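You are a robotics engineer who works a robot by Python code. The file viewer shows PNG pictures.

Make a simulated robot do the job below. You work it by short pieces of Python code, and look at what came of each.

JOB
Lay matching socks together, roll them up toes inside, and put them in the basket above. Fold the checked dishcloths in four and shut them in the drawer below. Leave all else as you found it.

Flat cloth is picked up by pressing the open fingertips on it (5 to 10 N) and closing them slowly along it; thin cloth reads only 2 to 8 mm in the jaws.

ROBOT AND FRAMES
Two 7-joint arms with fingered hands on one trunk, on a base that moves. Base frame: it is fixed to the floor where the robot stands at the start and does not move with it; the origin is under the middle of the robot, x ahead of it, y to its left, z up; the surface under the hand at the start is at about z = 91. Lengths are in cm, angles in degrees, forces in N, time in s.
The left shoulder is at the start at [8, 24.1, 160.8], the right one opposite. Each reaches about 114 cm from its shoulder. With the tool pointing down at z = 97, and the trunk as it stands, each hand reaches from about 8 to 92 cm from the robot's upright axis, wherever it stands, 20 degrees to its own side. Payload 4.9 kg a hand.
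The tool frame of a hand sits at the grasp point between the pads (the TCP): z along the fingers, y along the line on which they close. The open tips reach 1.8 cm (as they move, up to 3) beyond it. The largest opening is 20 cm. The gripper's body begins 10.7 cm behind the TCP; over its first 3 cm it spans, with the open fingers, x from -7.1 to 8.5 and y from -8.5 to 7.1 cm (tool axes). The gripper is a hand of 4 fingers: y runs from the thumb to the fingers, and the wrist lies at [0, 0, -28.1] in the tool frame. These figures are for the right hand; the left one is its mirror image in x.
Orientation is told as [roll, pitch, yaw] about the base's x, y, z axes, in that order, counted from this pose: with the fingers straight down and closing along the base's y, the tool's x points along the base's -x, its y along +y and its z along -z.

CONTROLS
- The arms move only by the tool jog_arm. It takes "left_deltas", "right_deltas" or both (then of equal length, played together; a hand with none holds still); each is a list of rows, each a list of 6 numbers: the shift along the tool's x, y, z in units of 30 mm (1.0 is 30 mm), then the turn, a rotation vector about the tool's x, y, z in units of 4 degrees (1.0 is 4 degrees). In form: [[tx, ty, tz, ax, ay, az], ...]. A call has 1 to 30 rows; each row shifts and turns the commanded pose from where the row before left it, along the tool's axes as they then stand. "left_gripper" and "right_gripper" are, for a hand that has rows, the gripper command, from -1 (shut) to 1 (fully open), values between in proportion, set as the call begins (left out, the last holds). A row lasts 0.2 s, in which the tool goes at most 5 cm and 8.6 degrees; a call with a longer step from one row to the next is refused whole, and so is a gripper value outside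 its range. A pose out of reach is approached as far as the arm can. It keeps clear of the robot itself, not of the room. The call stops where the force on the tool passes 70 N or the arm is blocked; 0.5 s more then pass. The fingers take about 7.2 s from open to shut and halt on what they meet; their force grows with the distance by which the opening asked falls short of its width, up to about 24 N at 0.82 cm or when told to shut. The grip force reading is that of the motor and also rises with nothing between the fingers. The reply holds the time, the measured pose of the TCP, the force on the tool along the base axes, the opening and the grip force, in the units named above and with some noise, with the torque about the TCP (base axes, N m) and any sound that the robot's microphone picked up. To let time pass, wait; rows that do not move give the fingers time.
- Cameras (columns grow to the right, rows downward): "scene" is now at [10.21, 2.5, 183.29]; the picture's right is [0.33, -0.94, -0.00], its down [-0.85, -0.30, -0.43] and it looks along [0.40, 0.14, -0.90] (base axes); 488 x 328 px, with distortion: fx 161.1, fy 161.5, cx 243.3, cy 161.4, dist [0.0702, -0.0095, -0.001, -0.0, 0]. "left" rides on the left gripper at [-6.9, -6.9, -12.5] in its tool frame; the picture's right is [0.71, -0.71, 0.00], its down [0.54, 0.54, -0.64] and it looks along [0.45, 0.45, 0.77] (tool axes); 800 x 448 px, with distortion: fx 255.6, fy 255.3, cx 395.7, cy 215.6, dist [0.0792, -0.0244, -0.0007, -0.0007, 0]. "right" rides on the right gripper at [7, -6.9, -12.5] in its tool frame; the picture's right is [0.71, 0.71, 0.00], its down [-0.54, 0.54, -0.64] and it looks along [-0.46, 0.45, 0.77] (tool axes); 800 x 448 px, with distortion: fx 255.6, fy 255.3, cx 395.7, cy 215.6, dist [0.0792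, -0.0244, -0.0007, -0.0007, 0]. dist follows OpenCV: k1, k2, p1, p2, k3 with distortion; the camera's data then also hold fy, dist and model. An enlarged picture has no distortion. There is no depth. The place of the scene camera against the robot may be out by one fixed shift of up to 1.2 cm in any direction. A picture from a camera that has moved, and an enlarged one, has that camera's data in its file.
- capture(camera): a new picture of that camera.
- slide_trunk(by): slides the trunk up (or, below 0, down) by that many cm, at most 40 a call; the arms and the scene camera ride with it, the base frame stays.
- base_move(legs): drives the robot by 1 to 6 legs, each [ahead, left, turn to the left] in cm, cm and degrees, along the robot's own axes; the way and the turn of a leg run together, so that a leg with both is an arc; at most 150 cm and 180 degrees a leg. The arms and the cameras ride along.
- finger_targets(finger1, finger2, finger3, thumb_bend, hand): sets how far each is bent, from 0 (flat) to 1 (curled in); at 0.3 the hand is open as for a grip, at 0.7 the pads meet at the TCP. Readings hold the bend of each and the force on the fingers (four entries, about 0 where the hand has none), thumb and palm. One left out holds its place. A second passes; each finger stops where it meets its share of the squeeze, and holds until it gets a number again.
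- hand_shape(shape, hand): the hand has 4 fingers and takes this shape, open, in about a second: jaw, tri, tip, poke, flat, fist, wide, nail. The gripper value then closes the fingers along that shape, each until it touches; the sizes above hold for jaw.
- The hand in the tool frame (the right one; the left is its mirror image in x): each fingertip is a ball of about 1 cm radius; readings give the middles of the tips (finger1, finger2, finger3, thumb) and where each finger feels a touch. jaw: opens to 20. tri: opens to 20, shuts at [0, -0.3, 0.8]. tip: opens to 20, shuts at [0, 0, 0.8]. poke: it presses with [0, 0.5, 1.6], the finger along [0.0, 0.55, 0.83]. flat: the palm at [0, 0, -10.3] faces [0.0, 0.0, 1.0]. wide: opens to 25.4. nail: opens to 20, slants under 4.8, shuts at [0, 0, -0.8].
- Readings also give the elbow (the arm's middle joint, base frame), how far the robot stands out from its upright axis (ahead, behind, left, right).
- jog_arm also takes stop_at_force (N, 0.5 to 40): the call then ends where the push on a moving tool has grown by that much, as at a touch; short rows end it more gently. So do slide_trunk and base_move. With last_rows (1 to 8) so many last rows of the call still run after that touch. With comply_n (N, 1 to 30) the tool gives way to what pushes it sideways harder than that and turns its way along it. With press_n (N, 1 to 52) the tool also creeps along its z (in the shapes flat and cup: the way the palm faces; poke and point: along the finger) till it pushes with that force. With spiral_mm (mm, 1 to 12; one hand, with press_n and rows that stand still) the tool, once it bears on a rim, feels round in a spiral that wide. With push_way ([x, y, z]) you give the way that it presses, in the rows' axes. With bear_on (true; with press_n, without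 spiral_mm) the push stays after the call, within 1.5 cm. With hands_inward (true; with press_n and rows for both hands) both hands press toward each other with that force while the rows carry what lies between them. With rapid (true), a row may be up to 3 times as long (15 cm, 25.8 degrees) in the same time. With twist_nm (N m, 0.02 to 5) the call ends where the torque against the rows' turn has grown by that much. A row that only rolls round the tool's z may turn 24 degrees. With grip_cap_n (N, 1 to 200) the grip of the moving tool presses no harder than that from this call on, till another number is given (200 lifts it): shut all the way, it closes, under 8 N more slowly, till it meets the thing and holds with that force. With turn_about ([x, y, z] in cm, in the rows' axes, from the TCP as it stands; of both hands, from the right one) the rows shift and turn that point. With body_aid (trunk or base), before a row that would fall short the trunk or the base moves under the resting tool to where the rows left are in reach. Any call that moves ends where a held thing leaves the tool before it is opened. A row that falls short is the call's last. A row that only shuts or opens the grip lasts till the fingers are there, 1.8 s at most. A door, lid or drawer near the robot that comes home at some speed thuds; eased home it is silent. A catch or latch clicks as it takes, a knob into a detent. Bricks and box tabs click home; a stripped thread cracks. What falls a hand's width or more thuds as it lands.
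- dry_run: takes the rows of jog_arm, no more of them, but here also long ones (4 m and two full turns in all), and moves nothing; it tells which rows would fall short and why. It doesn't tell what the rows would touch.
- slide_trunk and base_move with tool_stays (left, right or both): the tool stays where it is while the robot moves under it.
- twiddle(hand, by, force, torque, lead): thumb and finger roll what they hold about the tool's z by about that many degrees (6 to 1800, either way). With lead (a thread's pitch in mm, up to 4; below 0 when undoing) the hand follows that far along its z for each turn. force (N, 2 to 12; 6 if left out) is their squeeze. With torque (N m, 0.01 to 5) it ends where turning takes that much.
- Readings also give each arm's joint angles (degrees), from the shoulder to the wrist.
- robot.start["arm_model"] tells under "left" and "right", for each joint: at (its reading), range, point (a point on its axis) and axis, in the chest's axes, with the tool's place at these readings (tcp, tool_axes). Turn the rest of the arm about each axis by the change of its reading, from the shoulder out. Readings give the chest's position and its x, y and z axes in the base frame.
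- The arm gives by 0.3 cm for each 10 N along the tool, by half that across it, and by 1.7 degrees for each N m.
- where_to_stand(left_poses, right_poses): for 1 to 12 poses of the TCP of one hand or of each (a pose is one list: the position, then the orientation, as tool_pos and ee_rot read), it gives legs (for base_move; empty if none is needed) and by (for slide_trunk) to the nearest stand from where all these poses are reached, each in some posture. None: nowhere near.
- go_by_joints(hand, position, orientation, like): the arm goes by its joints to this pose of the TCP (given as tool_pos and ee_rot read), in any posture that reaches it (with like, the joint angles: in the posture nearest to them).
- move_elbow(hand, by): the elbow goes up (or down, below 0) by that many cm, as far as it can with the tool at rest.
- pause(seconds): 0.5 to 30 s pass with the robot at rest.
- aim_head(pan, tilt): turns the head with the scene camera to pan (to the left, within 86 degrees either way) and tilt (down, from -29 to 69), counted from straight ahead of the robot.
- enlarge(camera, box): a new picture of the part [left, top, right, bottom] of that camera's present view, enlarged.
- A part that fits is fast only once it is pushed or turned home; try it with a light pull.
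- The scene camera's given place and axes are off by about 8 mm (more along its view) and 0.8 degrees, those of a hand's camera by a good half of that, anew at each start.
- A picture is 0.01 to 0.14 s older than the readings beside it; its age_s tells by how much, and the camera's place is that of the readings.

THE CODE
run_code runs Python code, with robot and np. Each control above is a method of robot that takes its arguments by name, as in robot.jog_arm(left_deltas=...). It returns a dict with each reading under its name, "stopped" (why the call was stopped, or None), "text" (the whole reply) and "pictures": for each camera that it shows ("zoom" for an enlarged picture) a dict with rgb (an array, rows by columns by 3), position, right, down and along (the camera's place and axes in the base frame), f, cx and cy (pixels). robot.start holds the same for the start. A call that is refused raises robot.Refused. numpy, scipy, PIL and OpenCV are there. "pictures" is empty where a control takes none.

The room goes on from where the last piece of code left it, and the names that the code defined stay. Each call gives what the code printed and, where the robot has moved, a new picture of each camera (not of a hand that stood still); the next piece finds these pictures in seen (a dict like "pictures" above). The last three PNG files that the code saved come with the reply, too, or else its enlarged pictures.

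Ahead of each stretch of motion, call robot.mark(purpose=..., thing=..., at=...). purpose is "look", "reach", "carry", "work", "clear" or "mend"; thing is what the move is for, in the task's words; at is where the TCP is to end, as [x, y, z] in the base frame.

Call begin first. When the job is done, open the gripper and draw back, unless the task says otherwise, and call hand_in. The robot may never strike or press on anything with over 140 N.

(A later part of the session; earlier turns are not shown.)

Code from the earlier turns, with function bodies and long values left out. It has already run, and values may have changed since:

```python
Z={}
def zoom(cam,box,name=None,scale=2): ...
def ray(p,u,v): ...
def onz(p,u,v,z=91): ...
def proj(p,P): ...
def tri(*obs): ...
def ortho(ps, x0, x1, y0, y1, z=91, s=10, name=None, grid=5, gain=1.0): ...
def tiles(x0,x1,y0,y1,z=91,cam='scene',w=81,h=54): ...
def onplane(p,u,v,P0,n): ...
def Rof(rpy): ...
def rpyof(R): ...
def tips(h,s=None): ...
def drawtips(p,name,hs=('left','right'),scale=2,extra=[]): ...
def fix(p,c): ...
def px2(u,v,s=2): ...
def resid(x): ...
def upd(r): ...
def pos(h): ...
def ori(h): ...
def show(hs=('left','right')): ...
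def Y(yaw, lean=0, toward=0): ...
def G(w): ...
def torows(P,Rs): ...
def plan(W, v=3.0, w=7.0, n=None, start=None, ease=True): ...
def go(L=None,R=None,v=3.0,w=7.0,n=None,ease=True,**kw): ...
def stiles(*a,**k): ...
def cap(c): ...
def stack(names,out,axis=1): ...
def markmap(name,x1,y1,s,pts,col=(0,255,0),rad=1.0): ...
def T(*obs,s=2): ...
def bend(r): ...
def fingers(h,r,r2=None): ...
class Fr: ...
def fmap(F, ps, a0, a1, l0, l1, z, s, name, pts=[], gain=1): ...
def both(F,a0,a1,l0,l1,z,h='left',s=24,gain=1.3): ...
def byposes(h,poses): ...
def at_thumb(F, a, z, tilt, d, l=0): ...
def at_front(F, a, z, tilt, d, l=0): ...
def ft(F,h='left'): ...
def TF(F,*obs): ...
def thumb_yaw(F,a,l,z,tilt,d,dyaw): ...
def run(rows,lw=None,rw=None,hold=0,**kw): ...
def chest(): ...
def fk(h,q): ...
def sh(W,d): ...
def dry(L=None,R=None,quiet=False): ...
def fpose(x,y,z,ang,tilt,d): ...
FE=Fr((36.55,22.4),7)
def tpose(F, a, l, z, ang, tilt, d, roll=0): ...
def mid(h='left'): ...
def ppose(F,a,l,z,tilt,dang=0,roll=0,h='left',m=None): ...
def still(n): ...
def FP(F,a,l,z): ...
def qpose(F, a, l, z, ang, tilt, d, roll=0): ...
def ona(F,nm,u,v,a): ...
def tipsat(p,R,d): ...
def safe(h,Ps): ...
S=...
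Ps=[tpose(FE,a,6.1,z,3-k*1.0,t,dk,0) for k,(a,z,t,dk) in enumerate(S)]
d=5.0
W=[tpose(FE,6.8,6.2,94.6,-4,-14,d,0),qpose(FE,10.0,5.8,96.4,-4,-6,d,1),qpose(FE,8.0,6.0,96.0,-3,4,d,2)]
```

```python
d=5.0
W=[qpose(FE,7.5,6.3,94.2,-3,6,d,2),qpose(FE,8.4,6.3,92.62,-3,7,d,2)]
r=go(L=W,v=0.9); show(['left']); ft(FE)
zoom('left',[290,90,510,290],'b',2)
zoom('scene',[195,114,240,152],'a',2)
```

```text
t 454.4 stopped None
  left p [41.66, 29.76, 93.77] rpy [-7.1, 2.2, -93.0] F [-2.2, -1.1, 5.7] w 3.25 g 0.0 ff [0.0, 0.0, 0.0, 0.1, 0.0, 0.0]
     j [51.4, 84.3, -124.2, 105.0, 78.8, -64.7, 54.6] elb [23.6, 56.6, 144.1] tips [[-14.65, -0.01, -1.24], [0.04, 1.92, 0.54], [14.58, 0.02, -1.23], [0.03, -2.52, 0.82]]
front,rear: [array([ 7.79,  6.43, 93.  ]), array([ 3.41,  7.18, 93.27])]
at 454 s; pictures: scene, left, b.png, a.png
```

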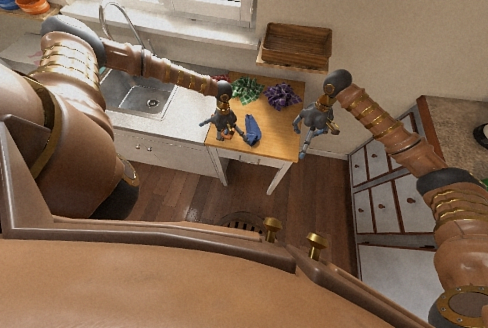

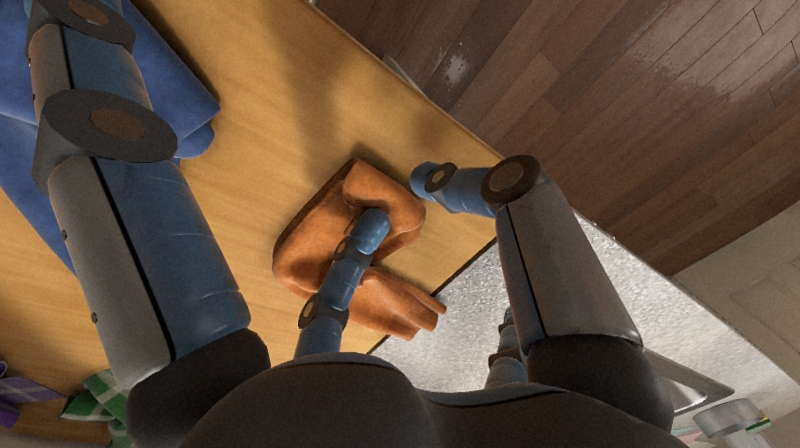

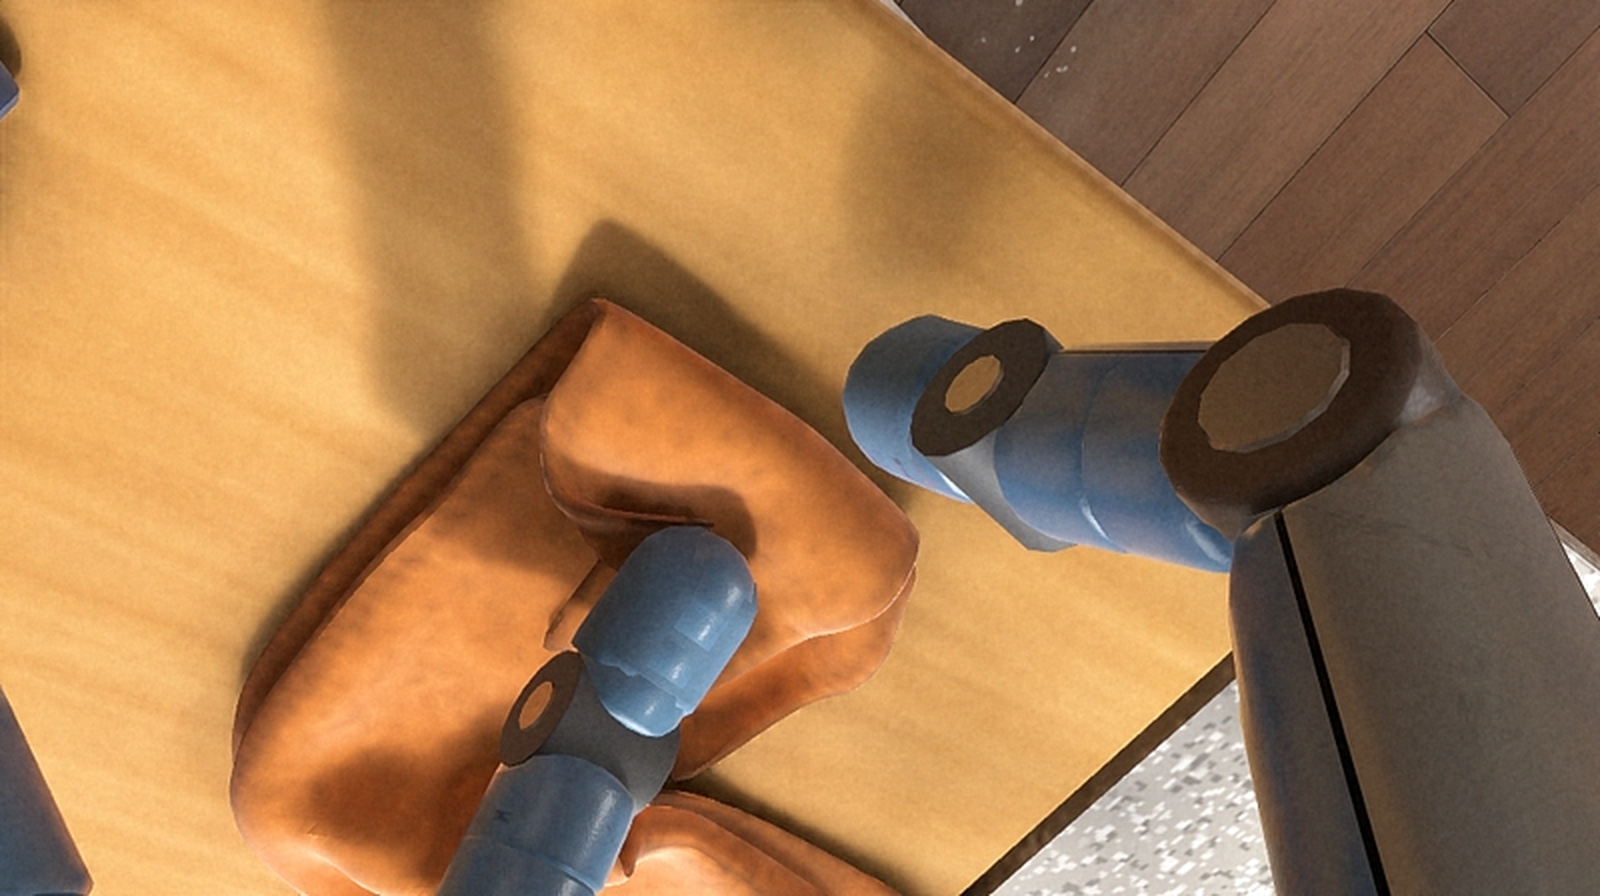

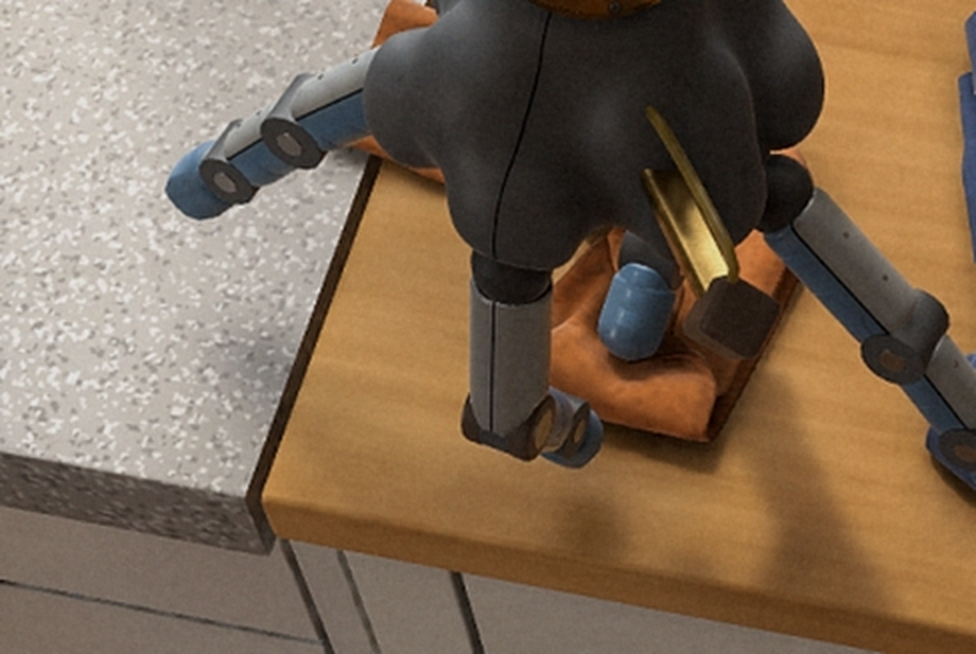

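```python
m=np.array([0.04,1.92,0.54]); m2=np.array([0.04,2.25,0.7])
W=[ppose(FE,3.6,6.4,93.0,4,-10,2,m=m),ppose(FE,1.6,6.3,92.97,-14,-11,4,m=m),ppose(FE,0.7,6.2,92.9,-30,-12,6,m=(m+m2)/2),ppose(FE,0.6,6.2,92.85,-43,-13,7,m=m2)]
for P in W: print(tipsat(*P,5).tolist())
robot.mark(purpose='work',thing='orange socks: draw the fold to the edge, thumb under it',at=[float(x) for x in W[-1][0]])
if dry(L=W):
    r=go(L=W,v=0.8,w=6); show(['left']); ft(FE)
zoom('left',[290,90,510,290],'b',2)
zoom('scene',[195,114,240,152],'a',2)
```

```text
[[-0.7, -7.8, 94.5], [4.1, 6.3, 92.7], [4.4, 21.0, 95.5], [-0.8, 7.1, 93.0]]
[[-3.5, -7.7, 93.4], [2.2, 6.1, 92.9], [2.1, 20.9, 95.3], [-2.5, 7.2, 91.6]]
[[-5.1, -7.5, 92.1], [1.1, 6.1, 92.9], [1.0, 20.9, 95.0], [-3.1, 7.2, 90.5]]
[[-5.7, -7.3, 91.1], [0.8, 6.1, 92.9], [0.9, 21.0, 94.5], [-2.6, 7.3, 89.6]]
every row is in reach
t 458.3 stopped None
  left p [34.35, 28.96, 91.81] rpy [42.9, 6.9, -96.0] F [0.4, -1.8, 2.6] w 3.19 g 0.0 ff [0.0, 0.0, 0.0, 0.1, 0.0, 0.0]
     j [86.4, 64.6, -146.9, 129.5, -15.2, -62.4, 77.6] elb [-2.0, 62.8, 128.6] tips [[-14.65, -0.01, -1.24], [-0.06, 2.35, 0.73], [14.58, 0.02, -1.23], [0.03, -2.52, 0.82]]
front,rear: [array([ 0.74,  6.1 , 92.86]), array([-2.57,  7.37, 89.51])]
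at 458 s; pictures: scene, left, b.png, a.png
```

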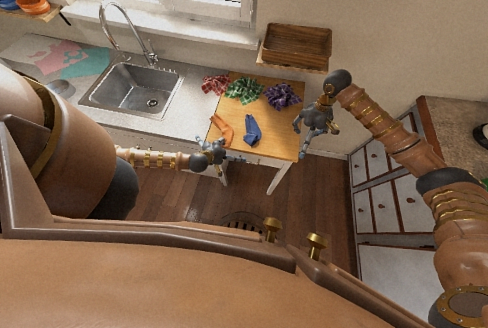

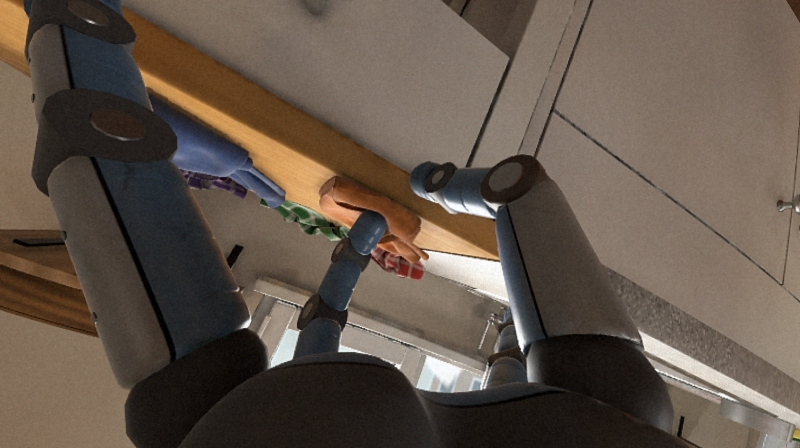

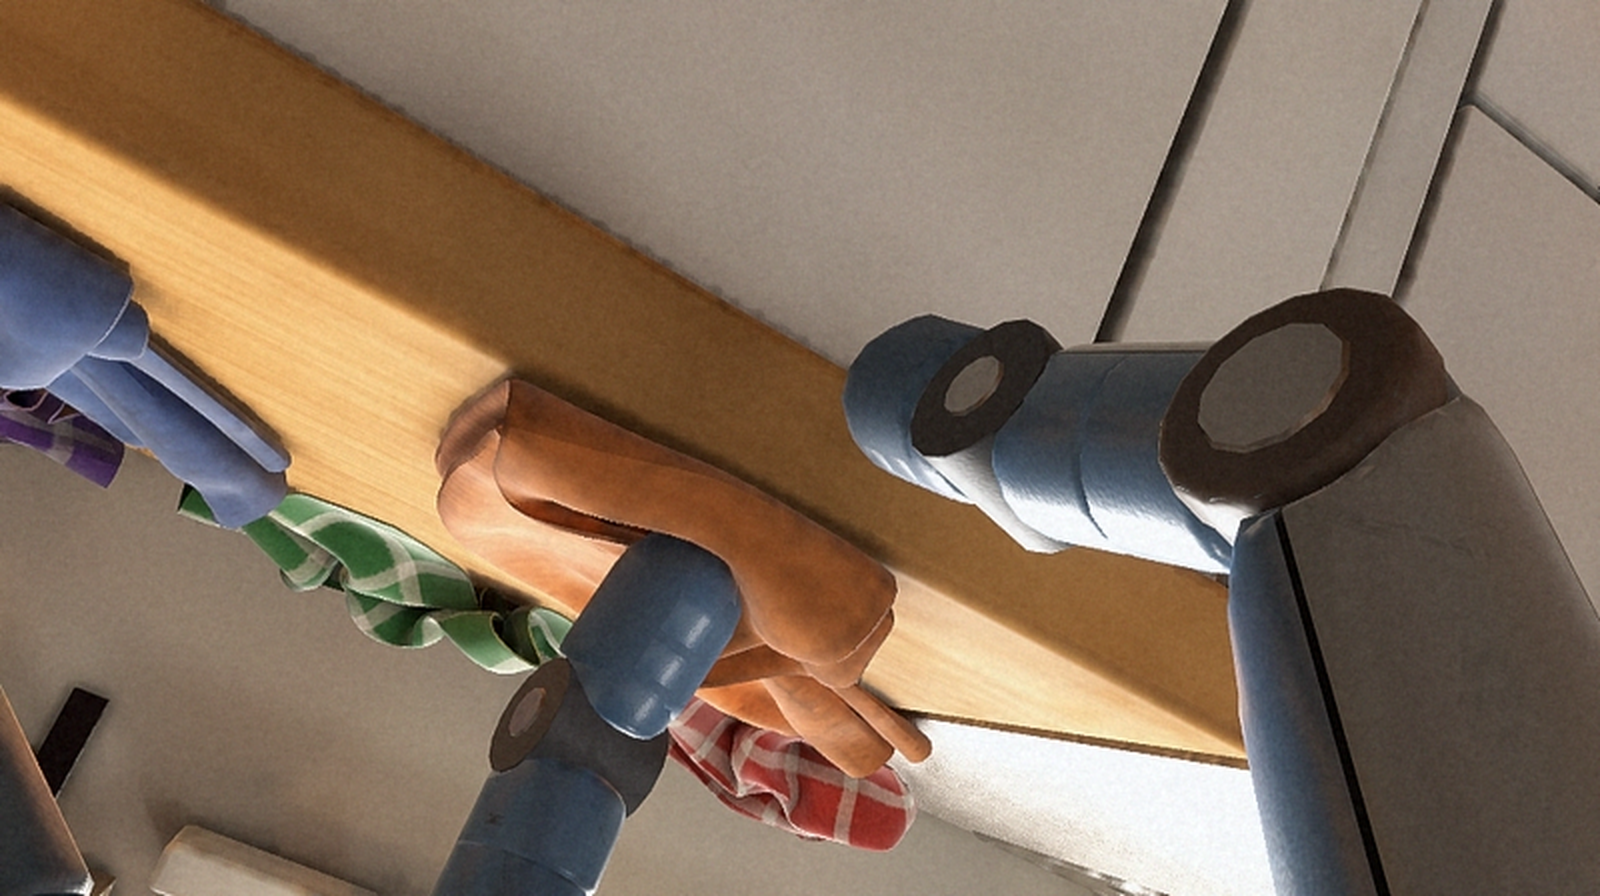

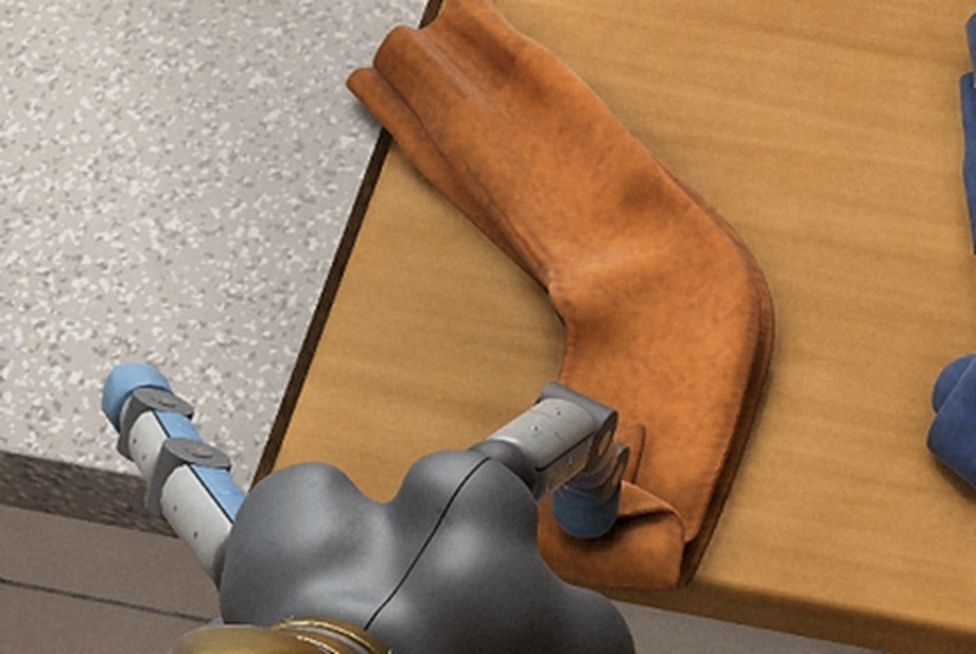

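```python
d=4.9
W=[qpose(FE,1.0,6.1,93.65,-6,-42,d,7),qpose(FE,2.45,6.1,93.55,-6,-41,d,7),qpose(FE,2.65,6.1,92.55,-6,-39,d,7)]
for P in W: print(tipsat(*P,d).tolist())
if dry(L=W):
    r=go(L=W,v=0.8); show(['left']); ft(FE)
zoom('left',[290,90,510,290],'b',2)
zoom('scene',[195,114,240,152],'a',2)
```

```text
[[-5.5, -7.3, 91.9], [1.0, 6.1, 93.6], [1.1, 20.9, 95.3], [-2.5, 7.3, 90.4]]
[[-4.0, -7.3, 91.8], [2.4, 6.1, 93.6], [2.6, 20.9, 95.3], [-1.1, 7.3, 90.4]]
[[-3.8, -7.3, 90.9], [2.6, 6.1, 92.6], [2.8, 20.9, 94.4], [-1.0, 7.3, 89.5]]
every row is in reach
t 459.8 stopped None
  left p [35.94, 29.1, 91.78] rpy [39.1, 7.0, -96.2] F [-2.1, -1.6, 6.8] w 3.33 g 0.1 ff [0.1, 0.1, 0.0, 0.0, 0.0, 0.1]
     j [82.8, 65.4, -142.6, 128.6, -6.7, -63.5, 75.2] elb [0.7, 62.7, 129.3] tips [[-14.65, -0.01, -1.24], [0.09, 2.57, 0.81], [14.58, 0.02, -1.23], [0.03, -2.52, 0.82]]
front,rear: [array([ 2.64,  6.12, 92.78]), array([-1.12,  7.35, 89.57])]
at 460 s; pictures: scene, left, b.png, a.png
```

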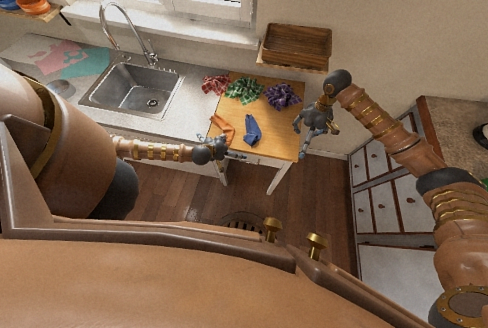

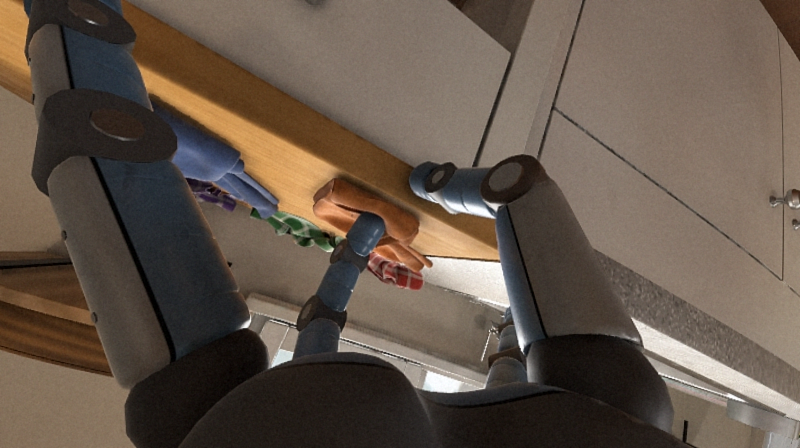

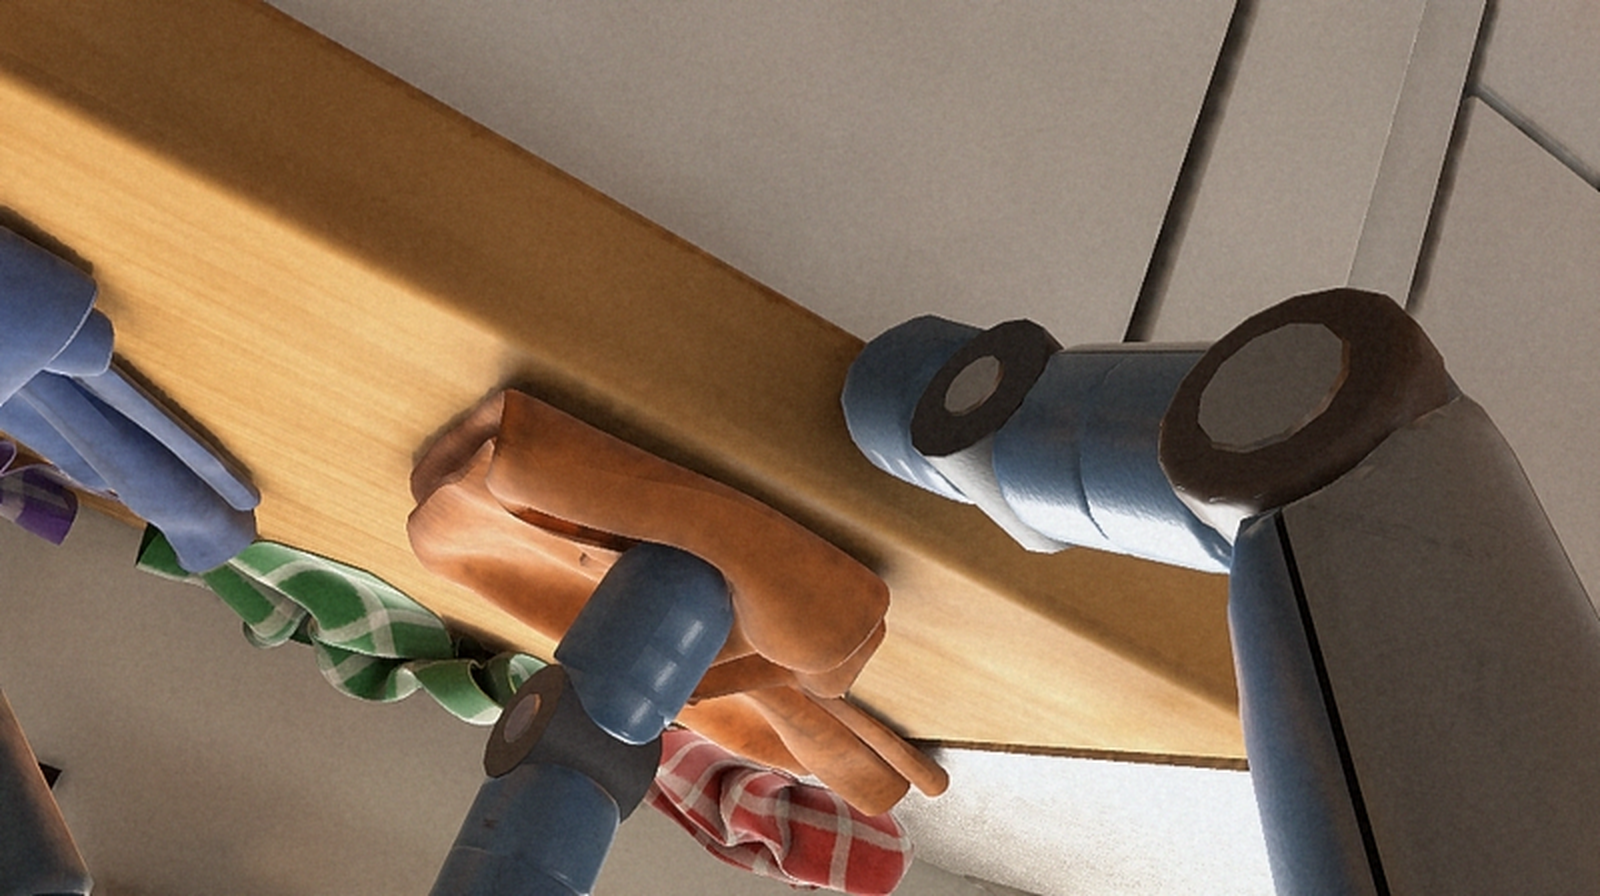

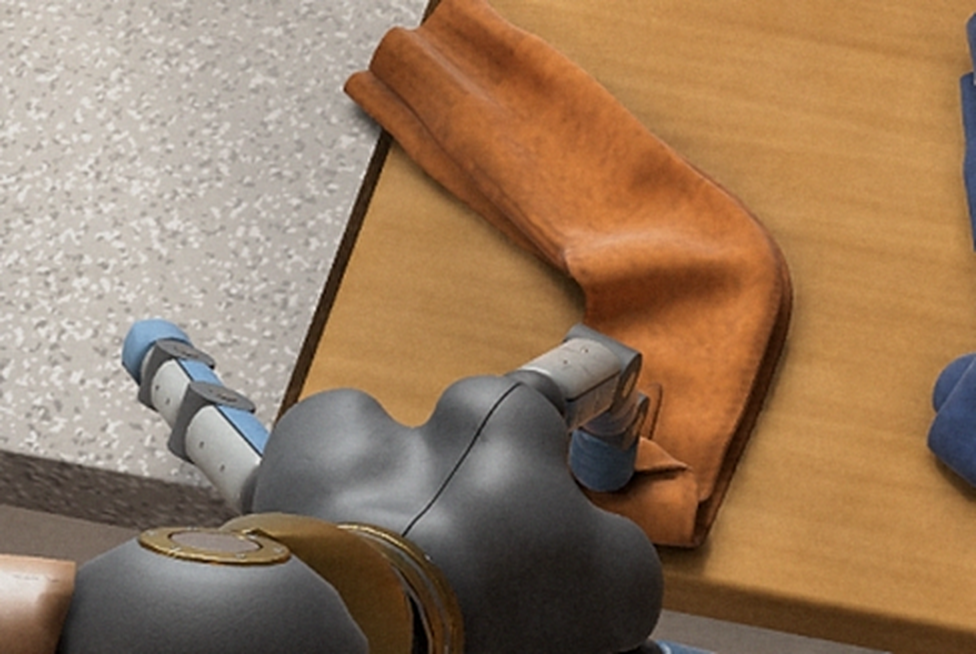

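```python
S=[(2.6,93.4,-38,5.2),(2.6,94.3,-36,5.7),(2.8,95.1,-33,6.2),(3.7,95.3,-30,6.7),(4.6,95.1,-27,6.9),(4.9,94.3,-25,6.9),(4.9,93.4,-24,6.9),(4.9,92.8,-24,6.9),(4.9,92.42,-24,6.9)]
Ps=[qpose(FE,a,5.9,z,-5,t,dk,6) for a,z,t,dk in S]
for P,s in zip(Ps,S): print(tipsat(*P,s[3]).tolist())
r=run(safe('left',Ps),lw=5.05); show(['left']); ft(FE)
zoom('left',[290,90,510,290],'b',2)
zoom('scene',[195,114,240,152],'a',2)
```

```text
[[-3.7, -7.6, 92.0], [2.6, 5.9, 93.4], [2.4, 20.8, 95.0], [-1.3, 7.1, 90.2]]
[[-3.9, -7.6, 92.9], [2.6, 5.9, 94.3], [2.2, 20.8, 95.8], [-1.8, 7.2, 91.0]]
[[-3.9, -7.5, 93.7], [2.8, 5.9, 95.1], [2.2, 20.9, 96.7], [-2.2, 7.3, 91.7]]
[[-3.2, -7.5, 94.0], [3.7, 5.9, 95.3], [2.9, 20.9, 97.0], [-1.9, 7.4, 92.0]]
[[-2.4, -7.5, 94.0], [4.6, 5.9, 95.1], [3.7, 20.9, 96.9], [-1.3, 7.5, 92.0]]
[[-2.1, -7.5, 93.3], [4.9, 5.9, 94.3], [4.0, 20.9, 96.3], [-1.2, 7.5, 91.4]]
[[-2.1, -7.5, 92.5], [4.9, 5.9, 93.4], [4.0, 20.9, 95.4], [-1.2, 7.5, 90.6]]
[[-2.1, -7.5, 91.9], [4.9, 5.9, 92.8], [4.0, 20.9, 94.8], [-1.2, 7.5, 90.0]]
[[-2.1, -7.5, 91.5], [4.9, 5.9, 92.4], [4.0, 20.9, 94.4], [-1.2, 7.5, 89.6]]
max step 0.8747129962295578 3.000000000000004
t 462.1 stopped None
  left p [37.29, 29.29, 91.8] rpy [24.4, 5.9, -94.7] F [0.3, -2.8, 7.8] w 5.15 g 0.1 ff [0.0, 0.1, 0.1, 0.1, 0.1, 0.1]
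     j [73.7, 68.7, -132.1, 126.4, 19.9, -68.9, 70.4] elb [7.7, 62.3, 132.0] tips [[-14.65, -0.01, -1.24], [-0.06, 3.73, 0.83], [14.58, 0.02, -1.23], [-0.02, -3.58, 0.76]]
front,rear: [array([ 5.21,  5.85, 92.57]), array([-1.27,  7.54, 89.64])]
at 462 s; pictures: scene, left, b.png, a.png
```

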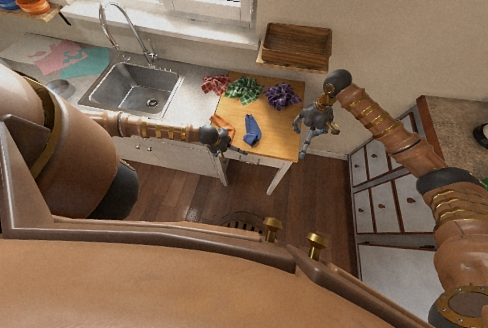

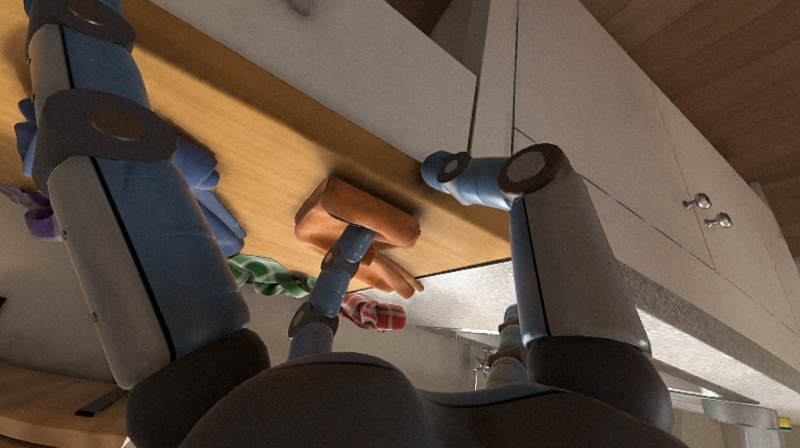

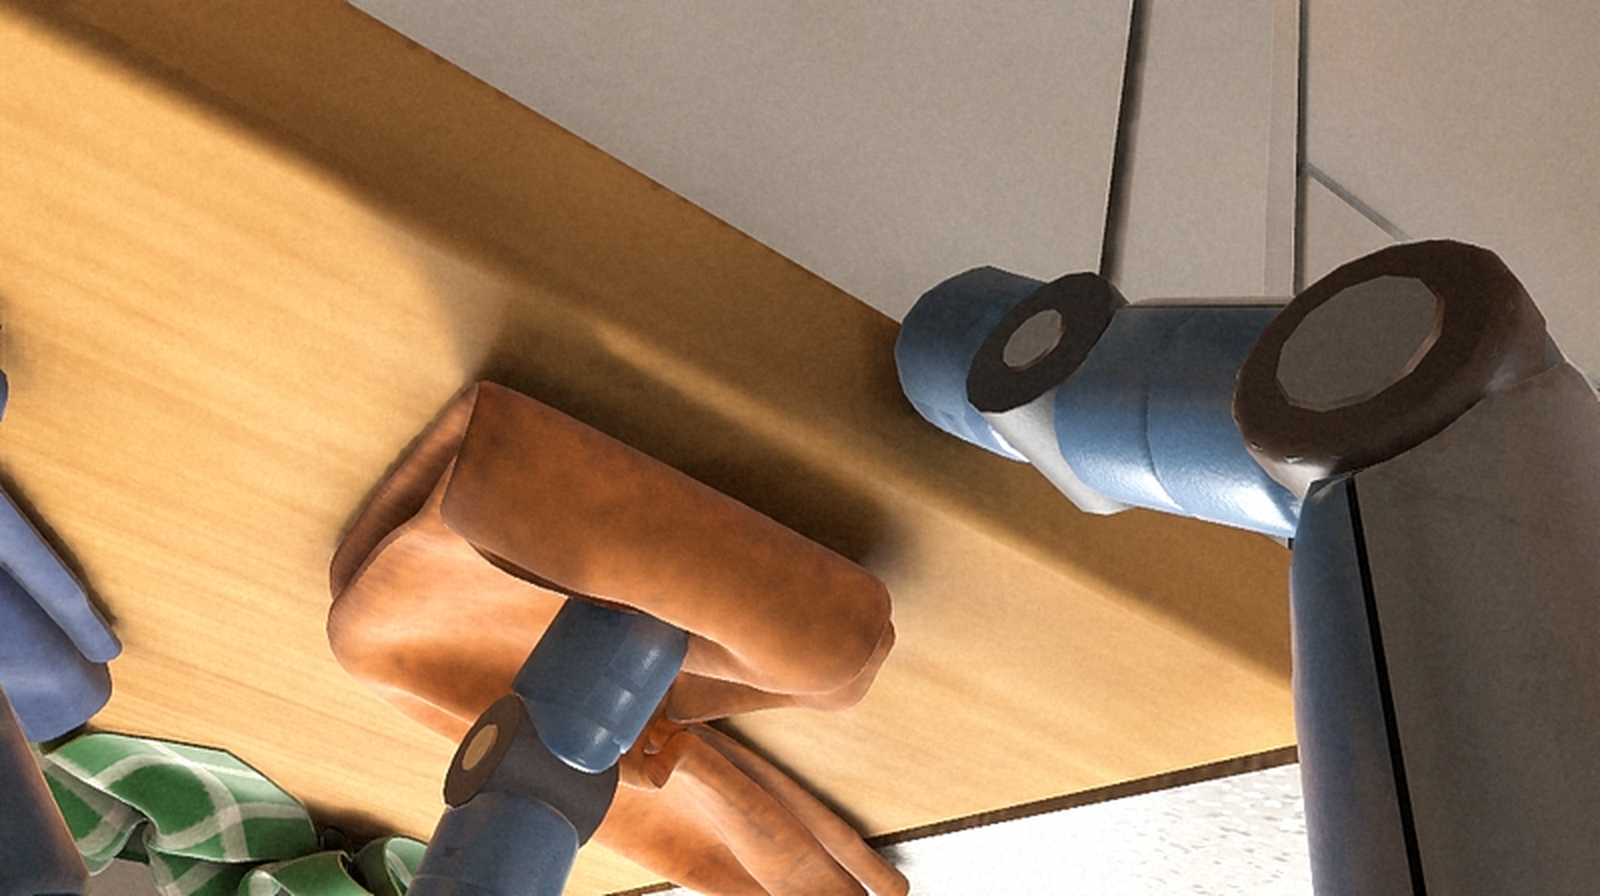

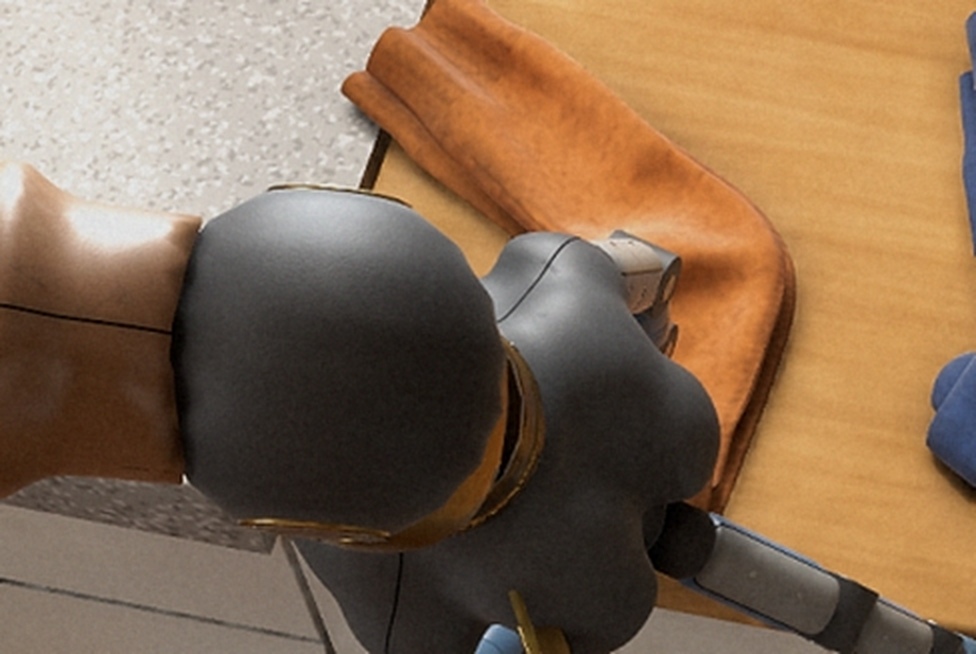

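```python
def onzz(F,nm,u,v,z): return F.of(onz(Z[nm],u/2,v/2,z)).round(2)
for u,v in [(478,380),(680,470),(880,578)]: print([onzz(FE,'b',u,v,z).tolist() for z in (91.3,91.8,92.3)])
print('edge',[onzz(FE,'b',u,v,91.1).tolist() for u,v in [(300,165),(620,350),(1100,590)]])
print('top',[onzz(FE,'b',u,v,z).tolist() for u,v in [(600,600)] for z in (93,93.5,94)])
```

```text
[[2.41, 2.45, 91.3], [1.58, 2.4, 91.8], [0.75, 2.34, 92.3]]
[[2.22, 5.4, 91.3], [1.4, 5.16, 91.8], [0.58, 4.92, 92.3]]
[[2.51, 9.0, 91.3], [1.67, 8.54, 91.8], [0.83, 8.08, 92.3]]
edge [[0.28, -0.3, 91.1], [0.61, 3.74, 91.1], [0.43, 11.47, 91.1]]
top [[3.57, 5.24, 93.0], [2.43, 4.95, 93.5], [1.29, 4.66, 94.0]]
at 462 s; pictures: none, as the robot has not moved
```

```python
S=[(4.7,-25,7.1),(4.0,-27,6.6),(3.2,-29,6.05),(2.4,-31,5.5),(1.85,-34,4.95),(1.8,-35,4.4),(1.8,-34,3.9)]
Ps=[qpose(FE,a,5.8,92.6,-4+k,t,dk,6) for k,(a,t,dk) in enumerate(S)]
for P,s in zip(Ps,S): print(tipsat(*P,s[2]).tolist())
robot.mark(purpose='work',thing='orange socks: second turn, take the fold at the edge',at=[float(x) for x in Ps[-1][0]])
r=run(safe('left',Ps),lw=2.0); show(['left']); ft(FE)
zoom('left',[290,90,510,290],'b',2)
zoom('scene',[195,114,240,152],'a',2)
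```

```text
[[-2.1, -7.7, 91.6], [4.7, 5.8, 92.6], [3.4, 20.8, 94.5], [-1.6, 7.3, 89.6]]
[[-2.4, -7.9, 91.5], [4.0, 5.8, 92.6], [2.7, 20.7, 94.5], [-1.7, 7.1, 89.6]]
[[-2.7, -8.0, 91.5], [3.2, 5.8, 92.6], [1.9, 20.7, 94.5], [-2.0, 6.9, 89.7]]
[[-3.1, -8.1, 91.5], [2.4, 5.8, 92.6], [1.0, 20.6, 94.5], [-2.2, 6.7, 89.8]]
[[-3.2, -8.2, 91.5], [1.8, 5.8, 92.6], [0.4, 20.6, 94.5], [-2.2, 6.6, 89.8]]
[[-2.8, -8.4, 91.6], [1.8, 5.8, 92.6], [0.3, 20.5, 94.6], [-1.8, 6.4, 90.1]]
[[-2.3, -8.5, 91.8], [1.8, 5.8, 92.6], [0.3, 20.4, 94.8], [-1.4, 6.3, 90.4]]
max step 0.5569289527225432 3.0614707647679285
t 464.0 stopped None
  left p [35.59, 28.37, 91.93] rpy [33.6, 6.1, -88.2] F [-1.4, -2.0, -0.9] w 2.81 g 4.1 ff [0.0, 0.1, 0.0, 0.0, 0.0, 0.0]
     j [79.5, 62.7, -138.2, 129.6, 2.1, -73.7, 77.8] elb [3.0, 61.3, 127.6] tips [[-14.65, -0.01, -1.24], [0.01, 2.66, 0.74], [14.58, 0.02, -1.23], [-0.04, -1.98, 0.82]]
front,rear: [array([ 2.38,  5.72, 92.78]), array([-1.4 ,  6.3 , 90.16])]
at 465 s; pictures: scene, left, b.png, a.png
```

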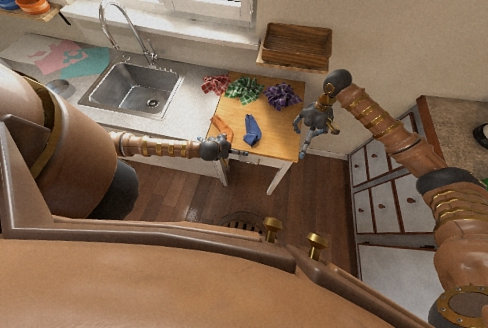

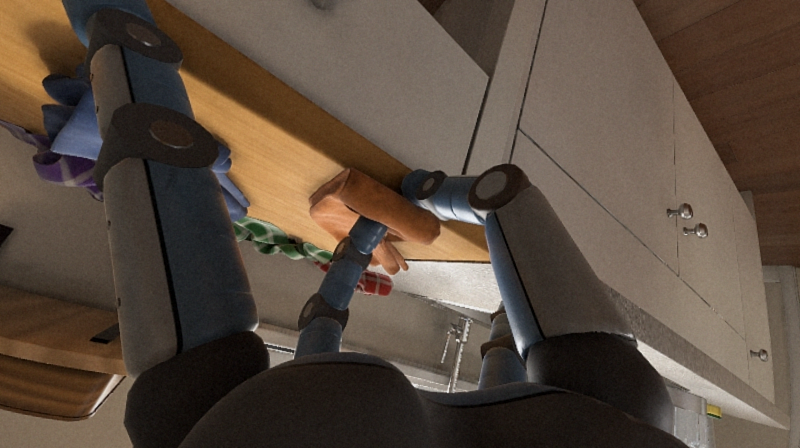

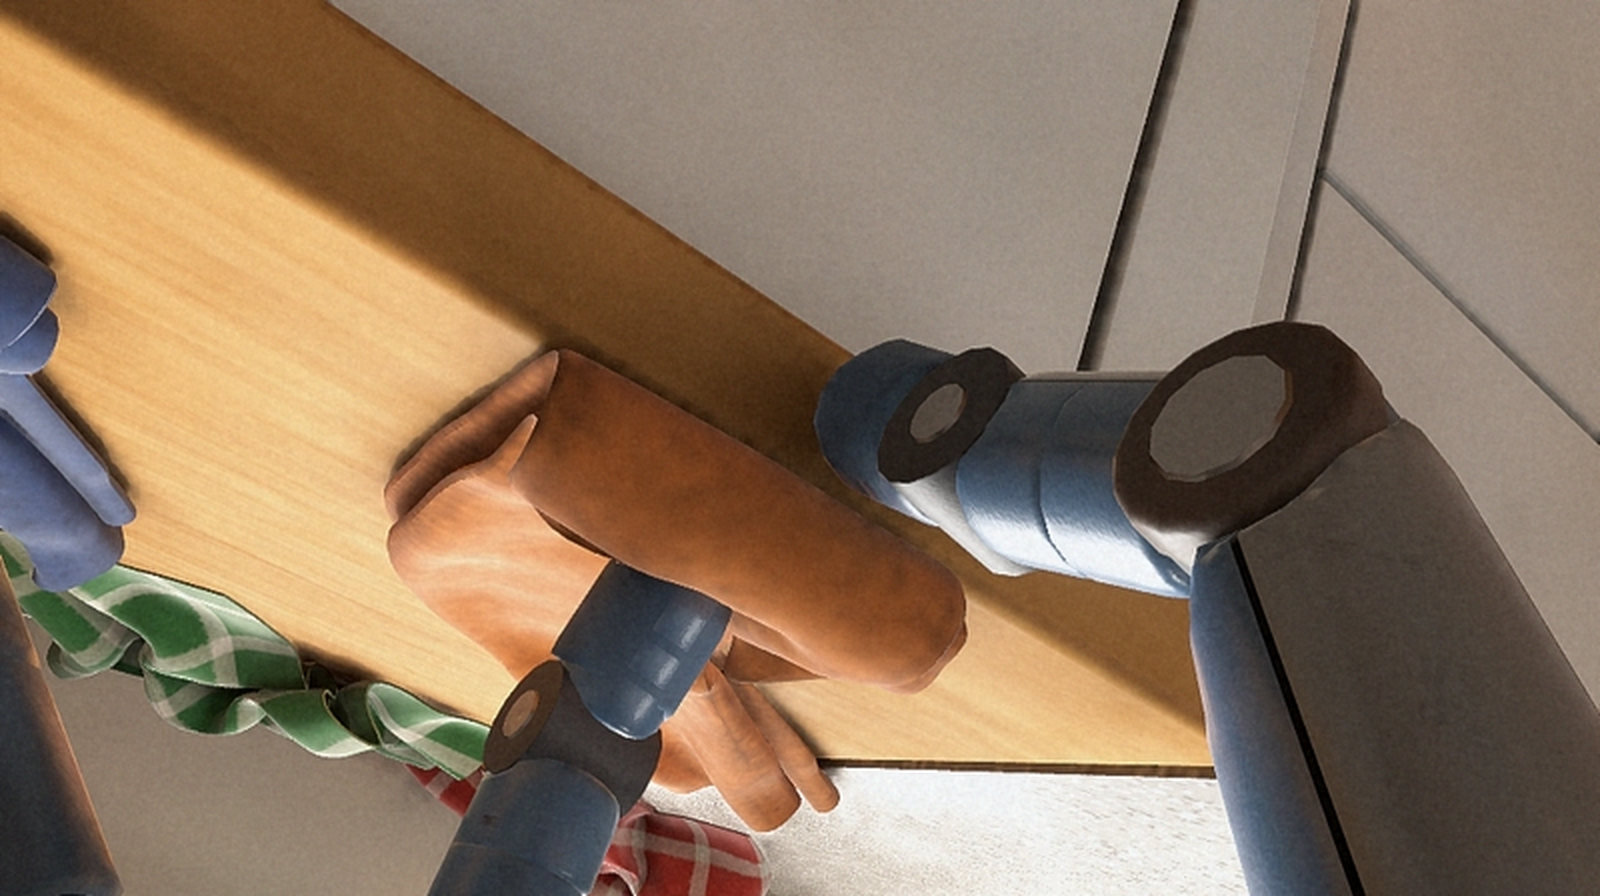

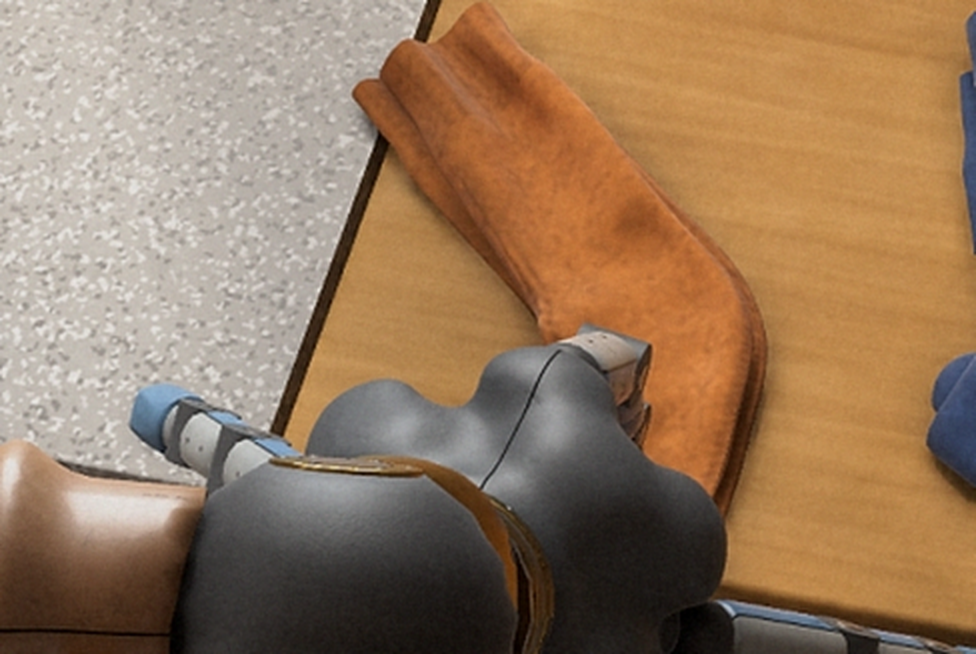

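```python
for u,v in [(555,350),(760,460),(955,570)]: print([onzz(FE,'b',u,v,z).tolist() for z in (91.3,91.8,92.3)])
print('edge',[onzz(FE,'b',u,v,91.1).tolist() for u,v in [(300,185),(500,310),(1100,660)]])
print('top',[onzz(FE,'b',u,v,z).tolist() for u,v in [(670,585)] for z in (93,93.5,94)])
r=robot.pause(seconds=0.5); upd(r); show(['left']); ft(FE); print([FE.of(t).round(1) for t in tips('left')])
```

```text
[[-0.03, 2.39, 91.3], [-1.09, 2.18, 91.8], [-2.15, 1.97, 92.3]]
[[-0.33, 5.45, 91.3], [-1.37, 5.0, 91.8], [-2.4, 4.55, 92.3]]
[[-0.5, 8.92, 91.3], [-1.52, 8.2, 91.8], [-2.54, 7.47, 92.3]]
edge [[0.05, -1.03, 91.1], [0.2, 1.6, 91.1], [0.02, 12.57, 91.1]]
top [[1.14, 5.46, 93.0], [-0.43, 4.85, 93.5], [-2.0, 4.23, 94.0]]
t 465.1 stopped None
  left p [35.59, 28.38, 92.02] rpy [33.7, 6.1, -88.2] F [-0.7, -1.3, 1.6] w 2.32 g 4.8 ff [0.0, 0.0, 0.0, 0.0, 0.8, 0.0]
     j [79.6, 62.7, -138.2, 129.7, 2.0, -73.8, 77.8] elb [3.0, 61.3, 127.6] tips [[-13.09, -0.02, -0.09], [-0.02, 1.71, 0.52], [13.6, -0.03, -0.44], [0.02, -1.35, 0.48]]
front,rear: [array([ 1.47,  5.82, 92.53]), array([-1.06,  6.27, 90.88])]
[array([-1.5, -6.9, 90.7]), array([ 1.5,  5.8, 92.5]), array([ 0.7, 19.5, 93.8]), array([-1.1,  6.3, 90.9])]
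at 465 s; pictures: scene
```

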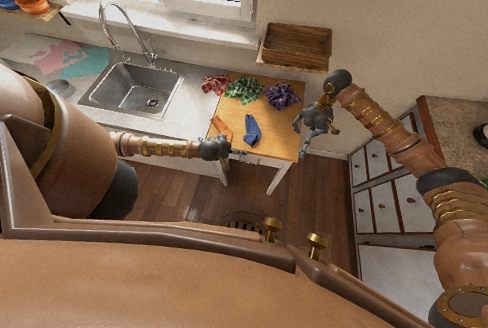

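```python
zoom('left',[290,90,510,290],'b',2)
zoom('scene',[195,114,240,152],'a',2)
```

```text
at 465 s; pictures: b.png, a.png
```

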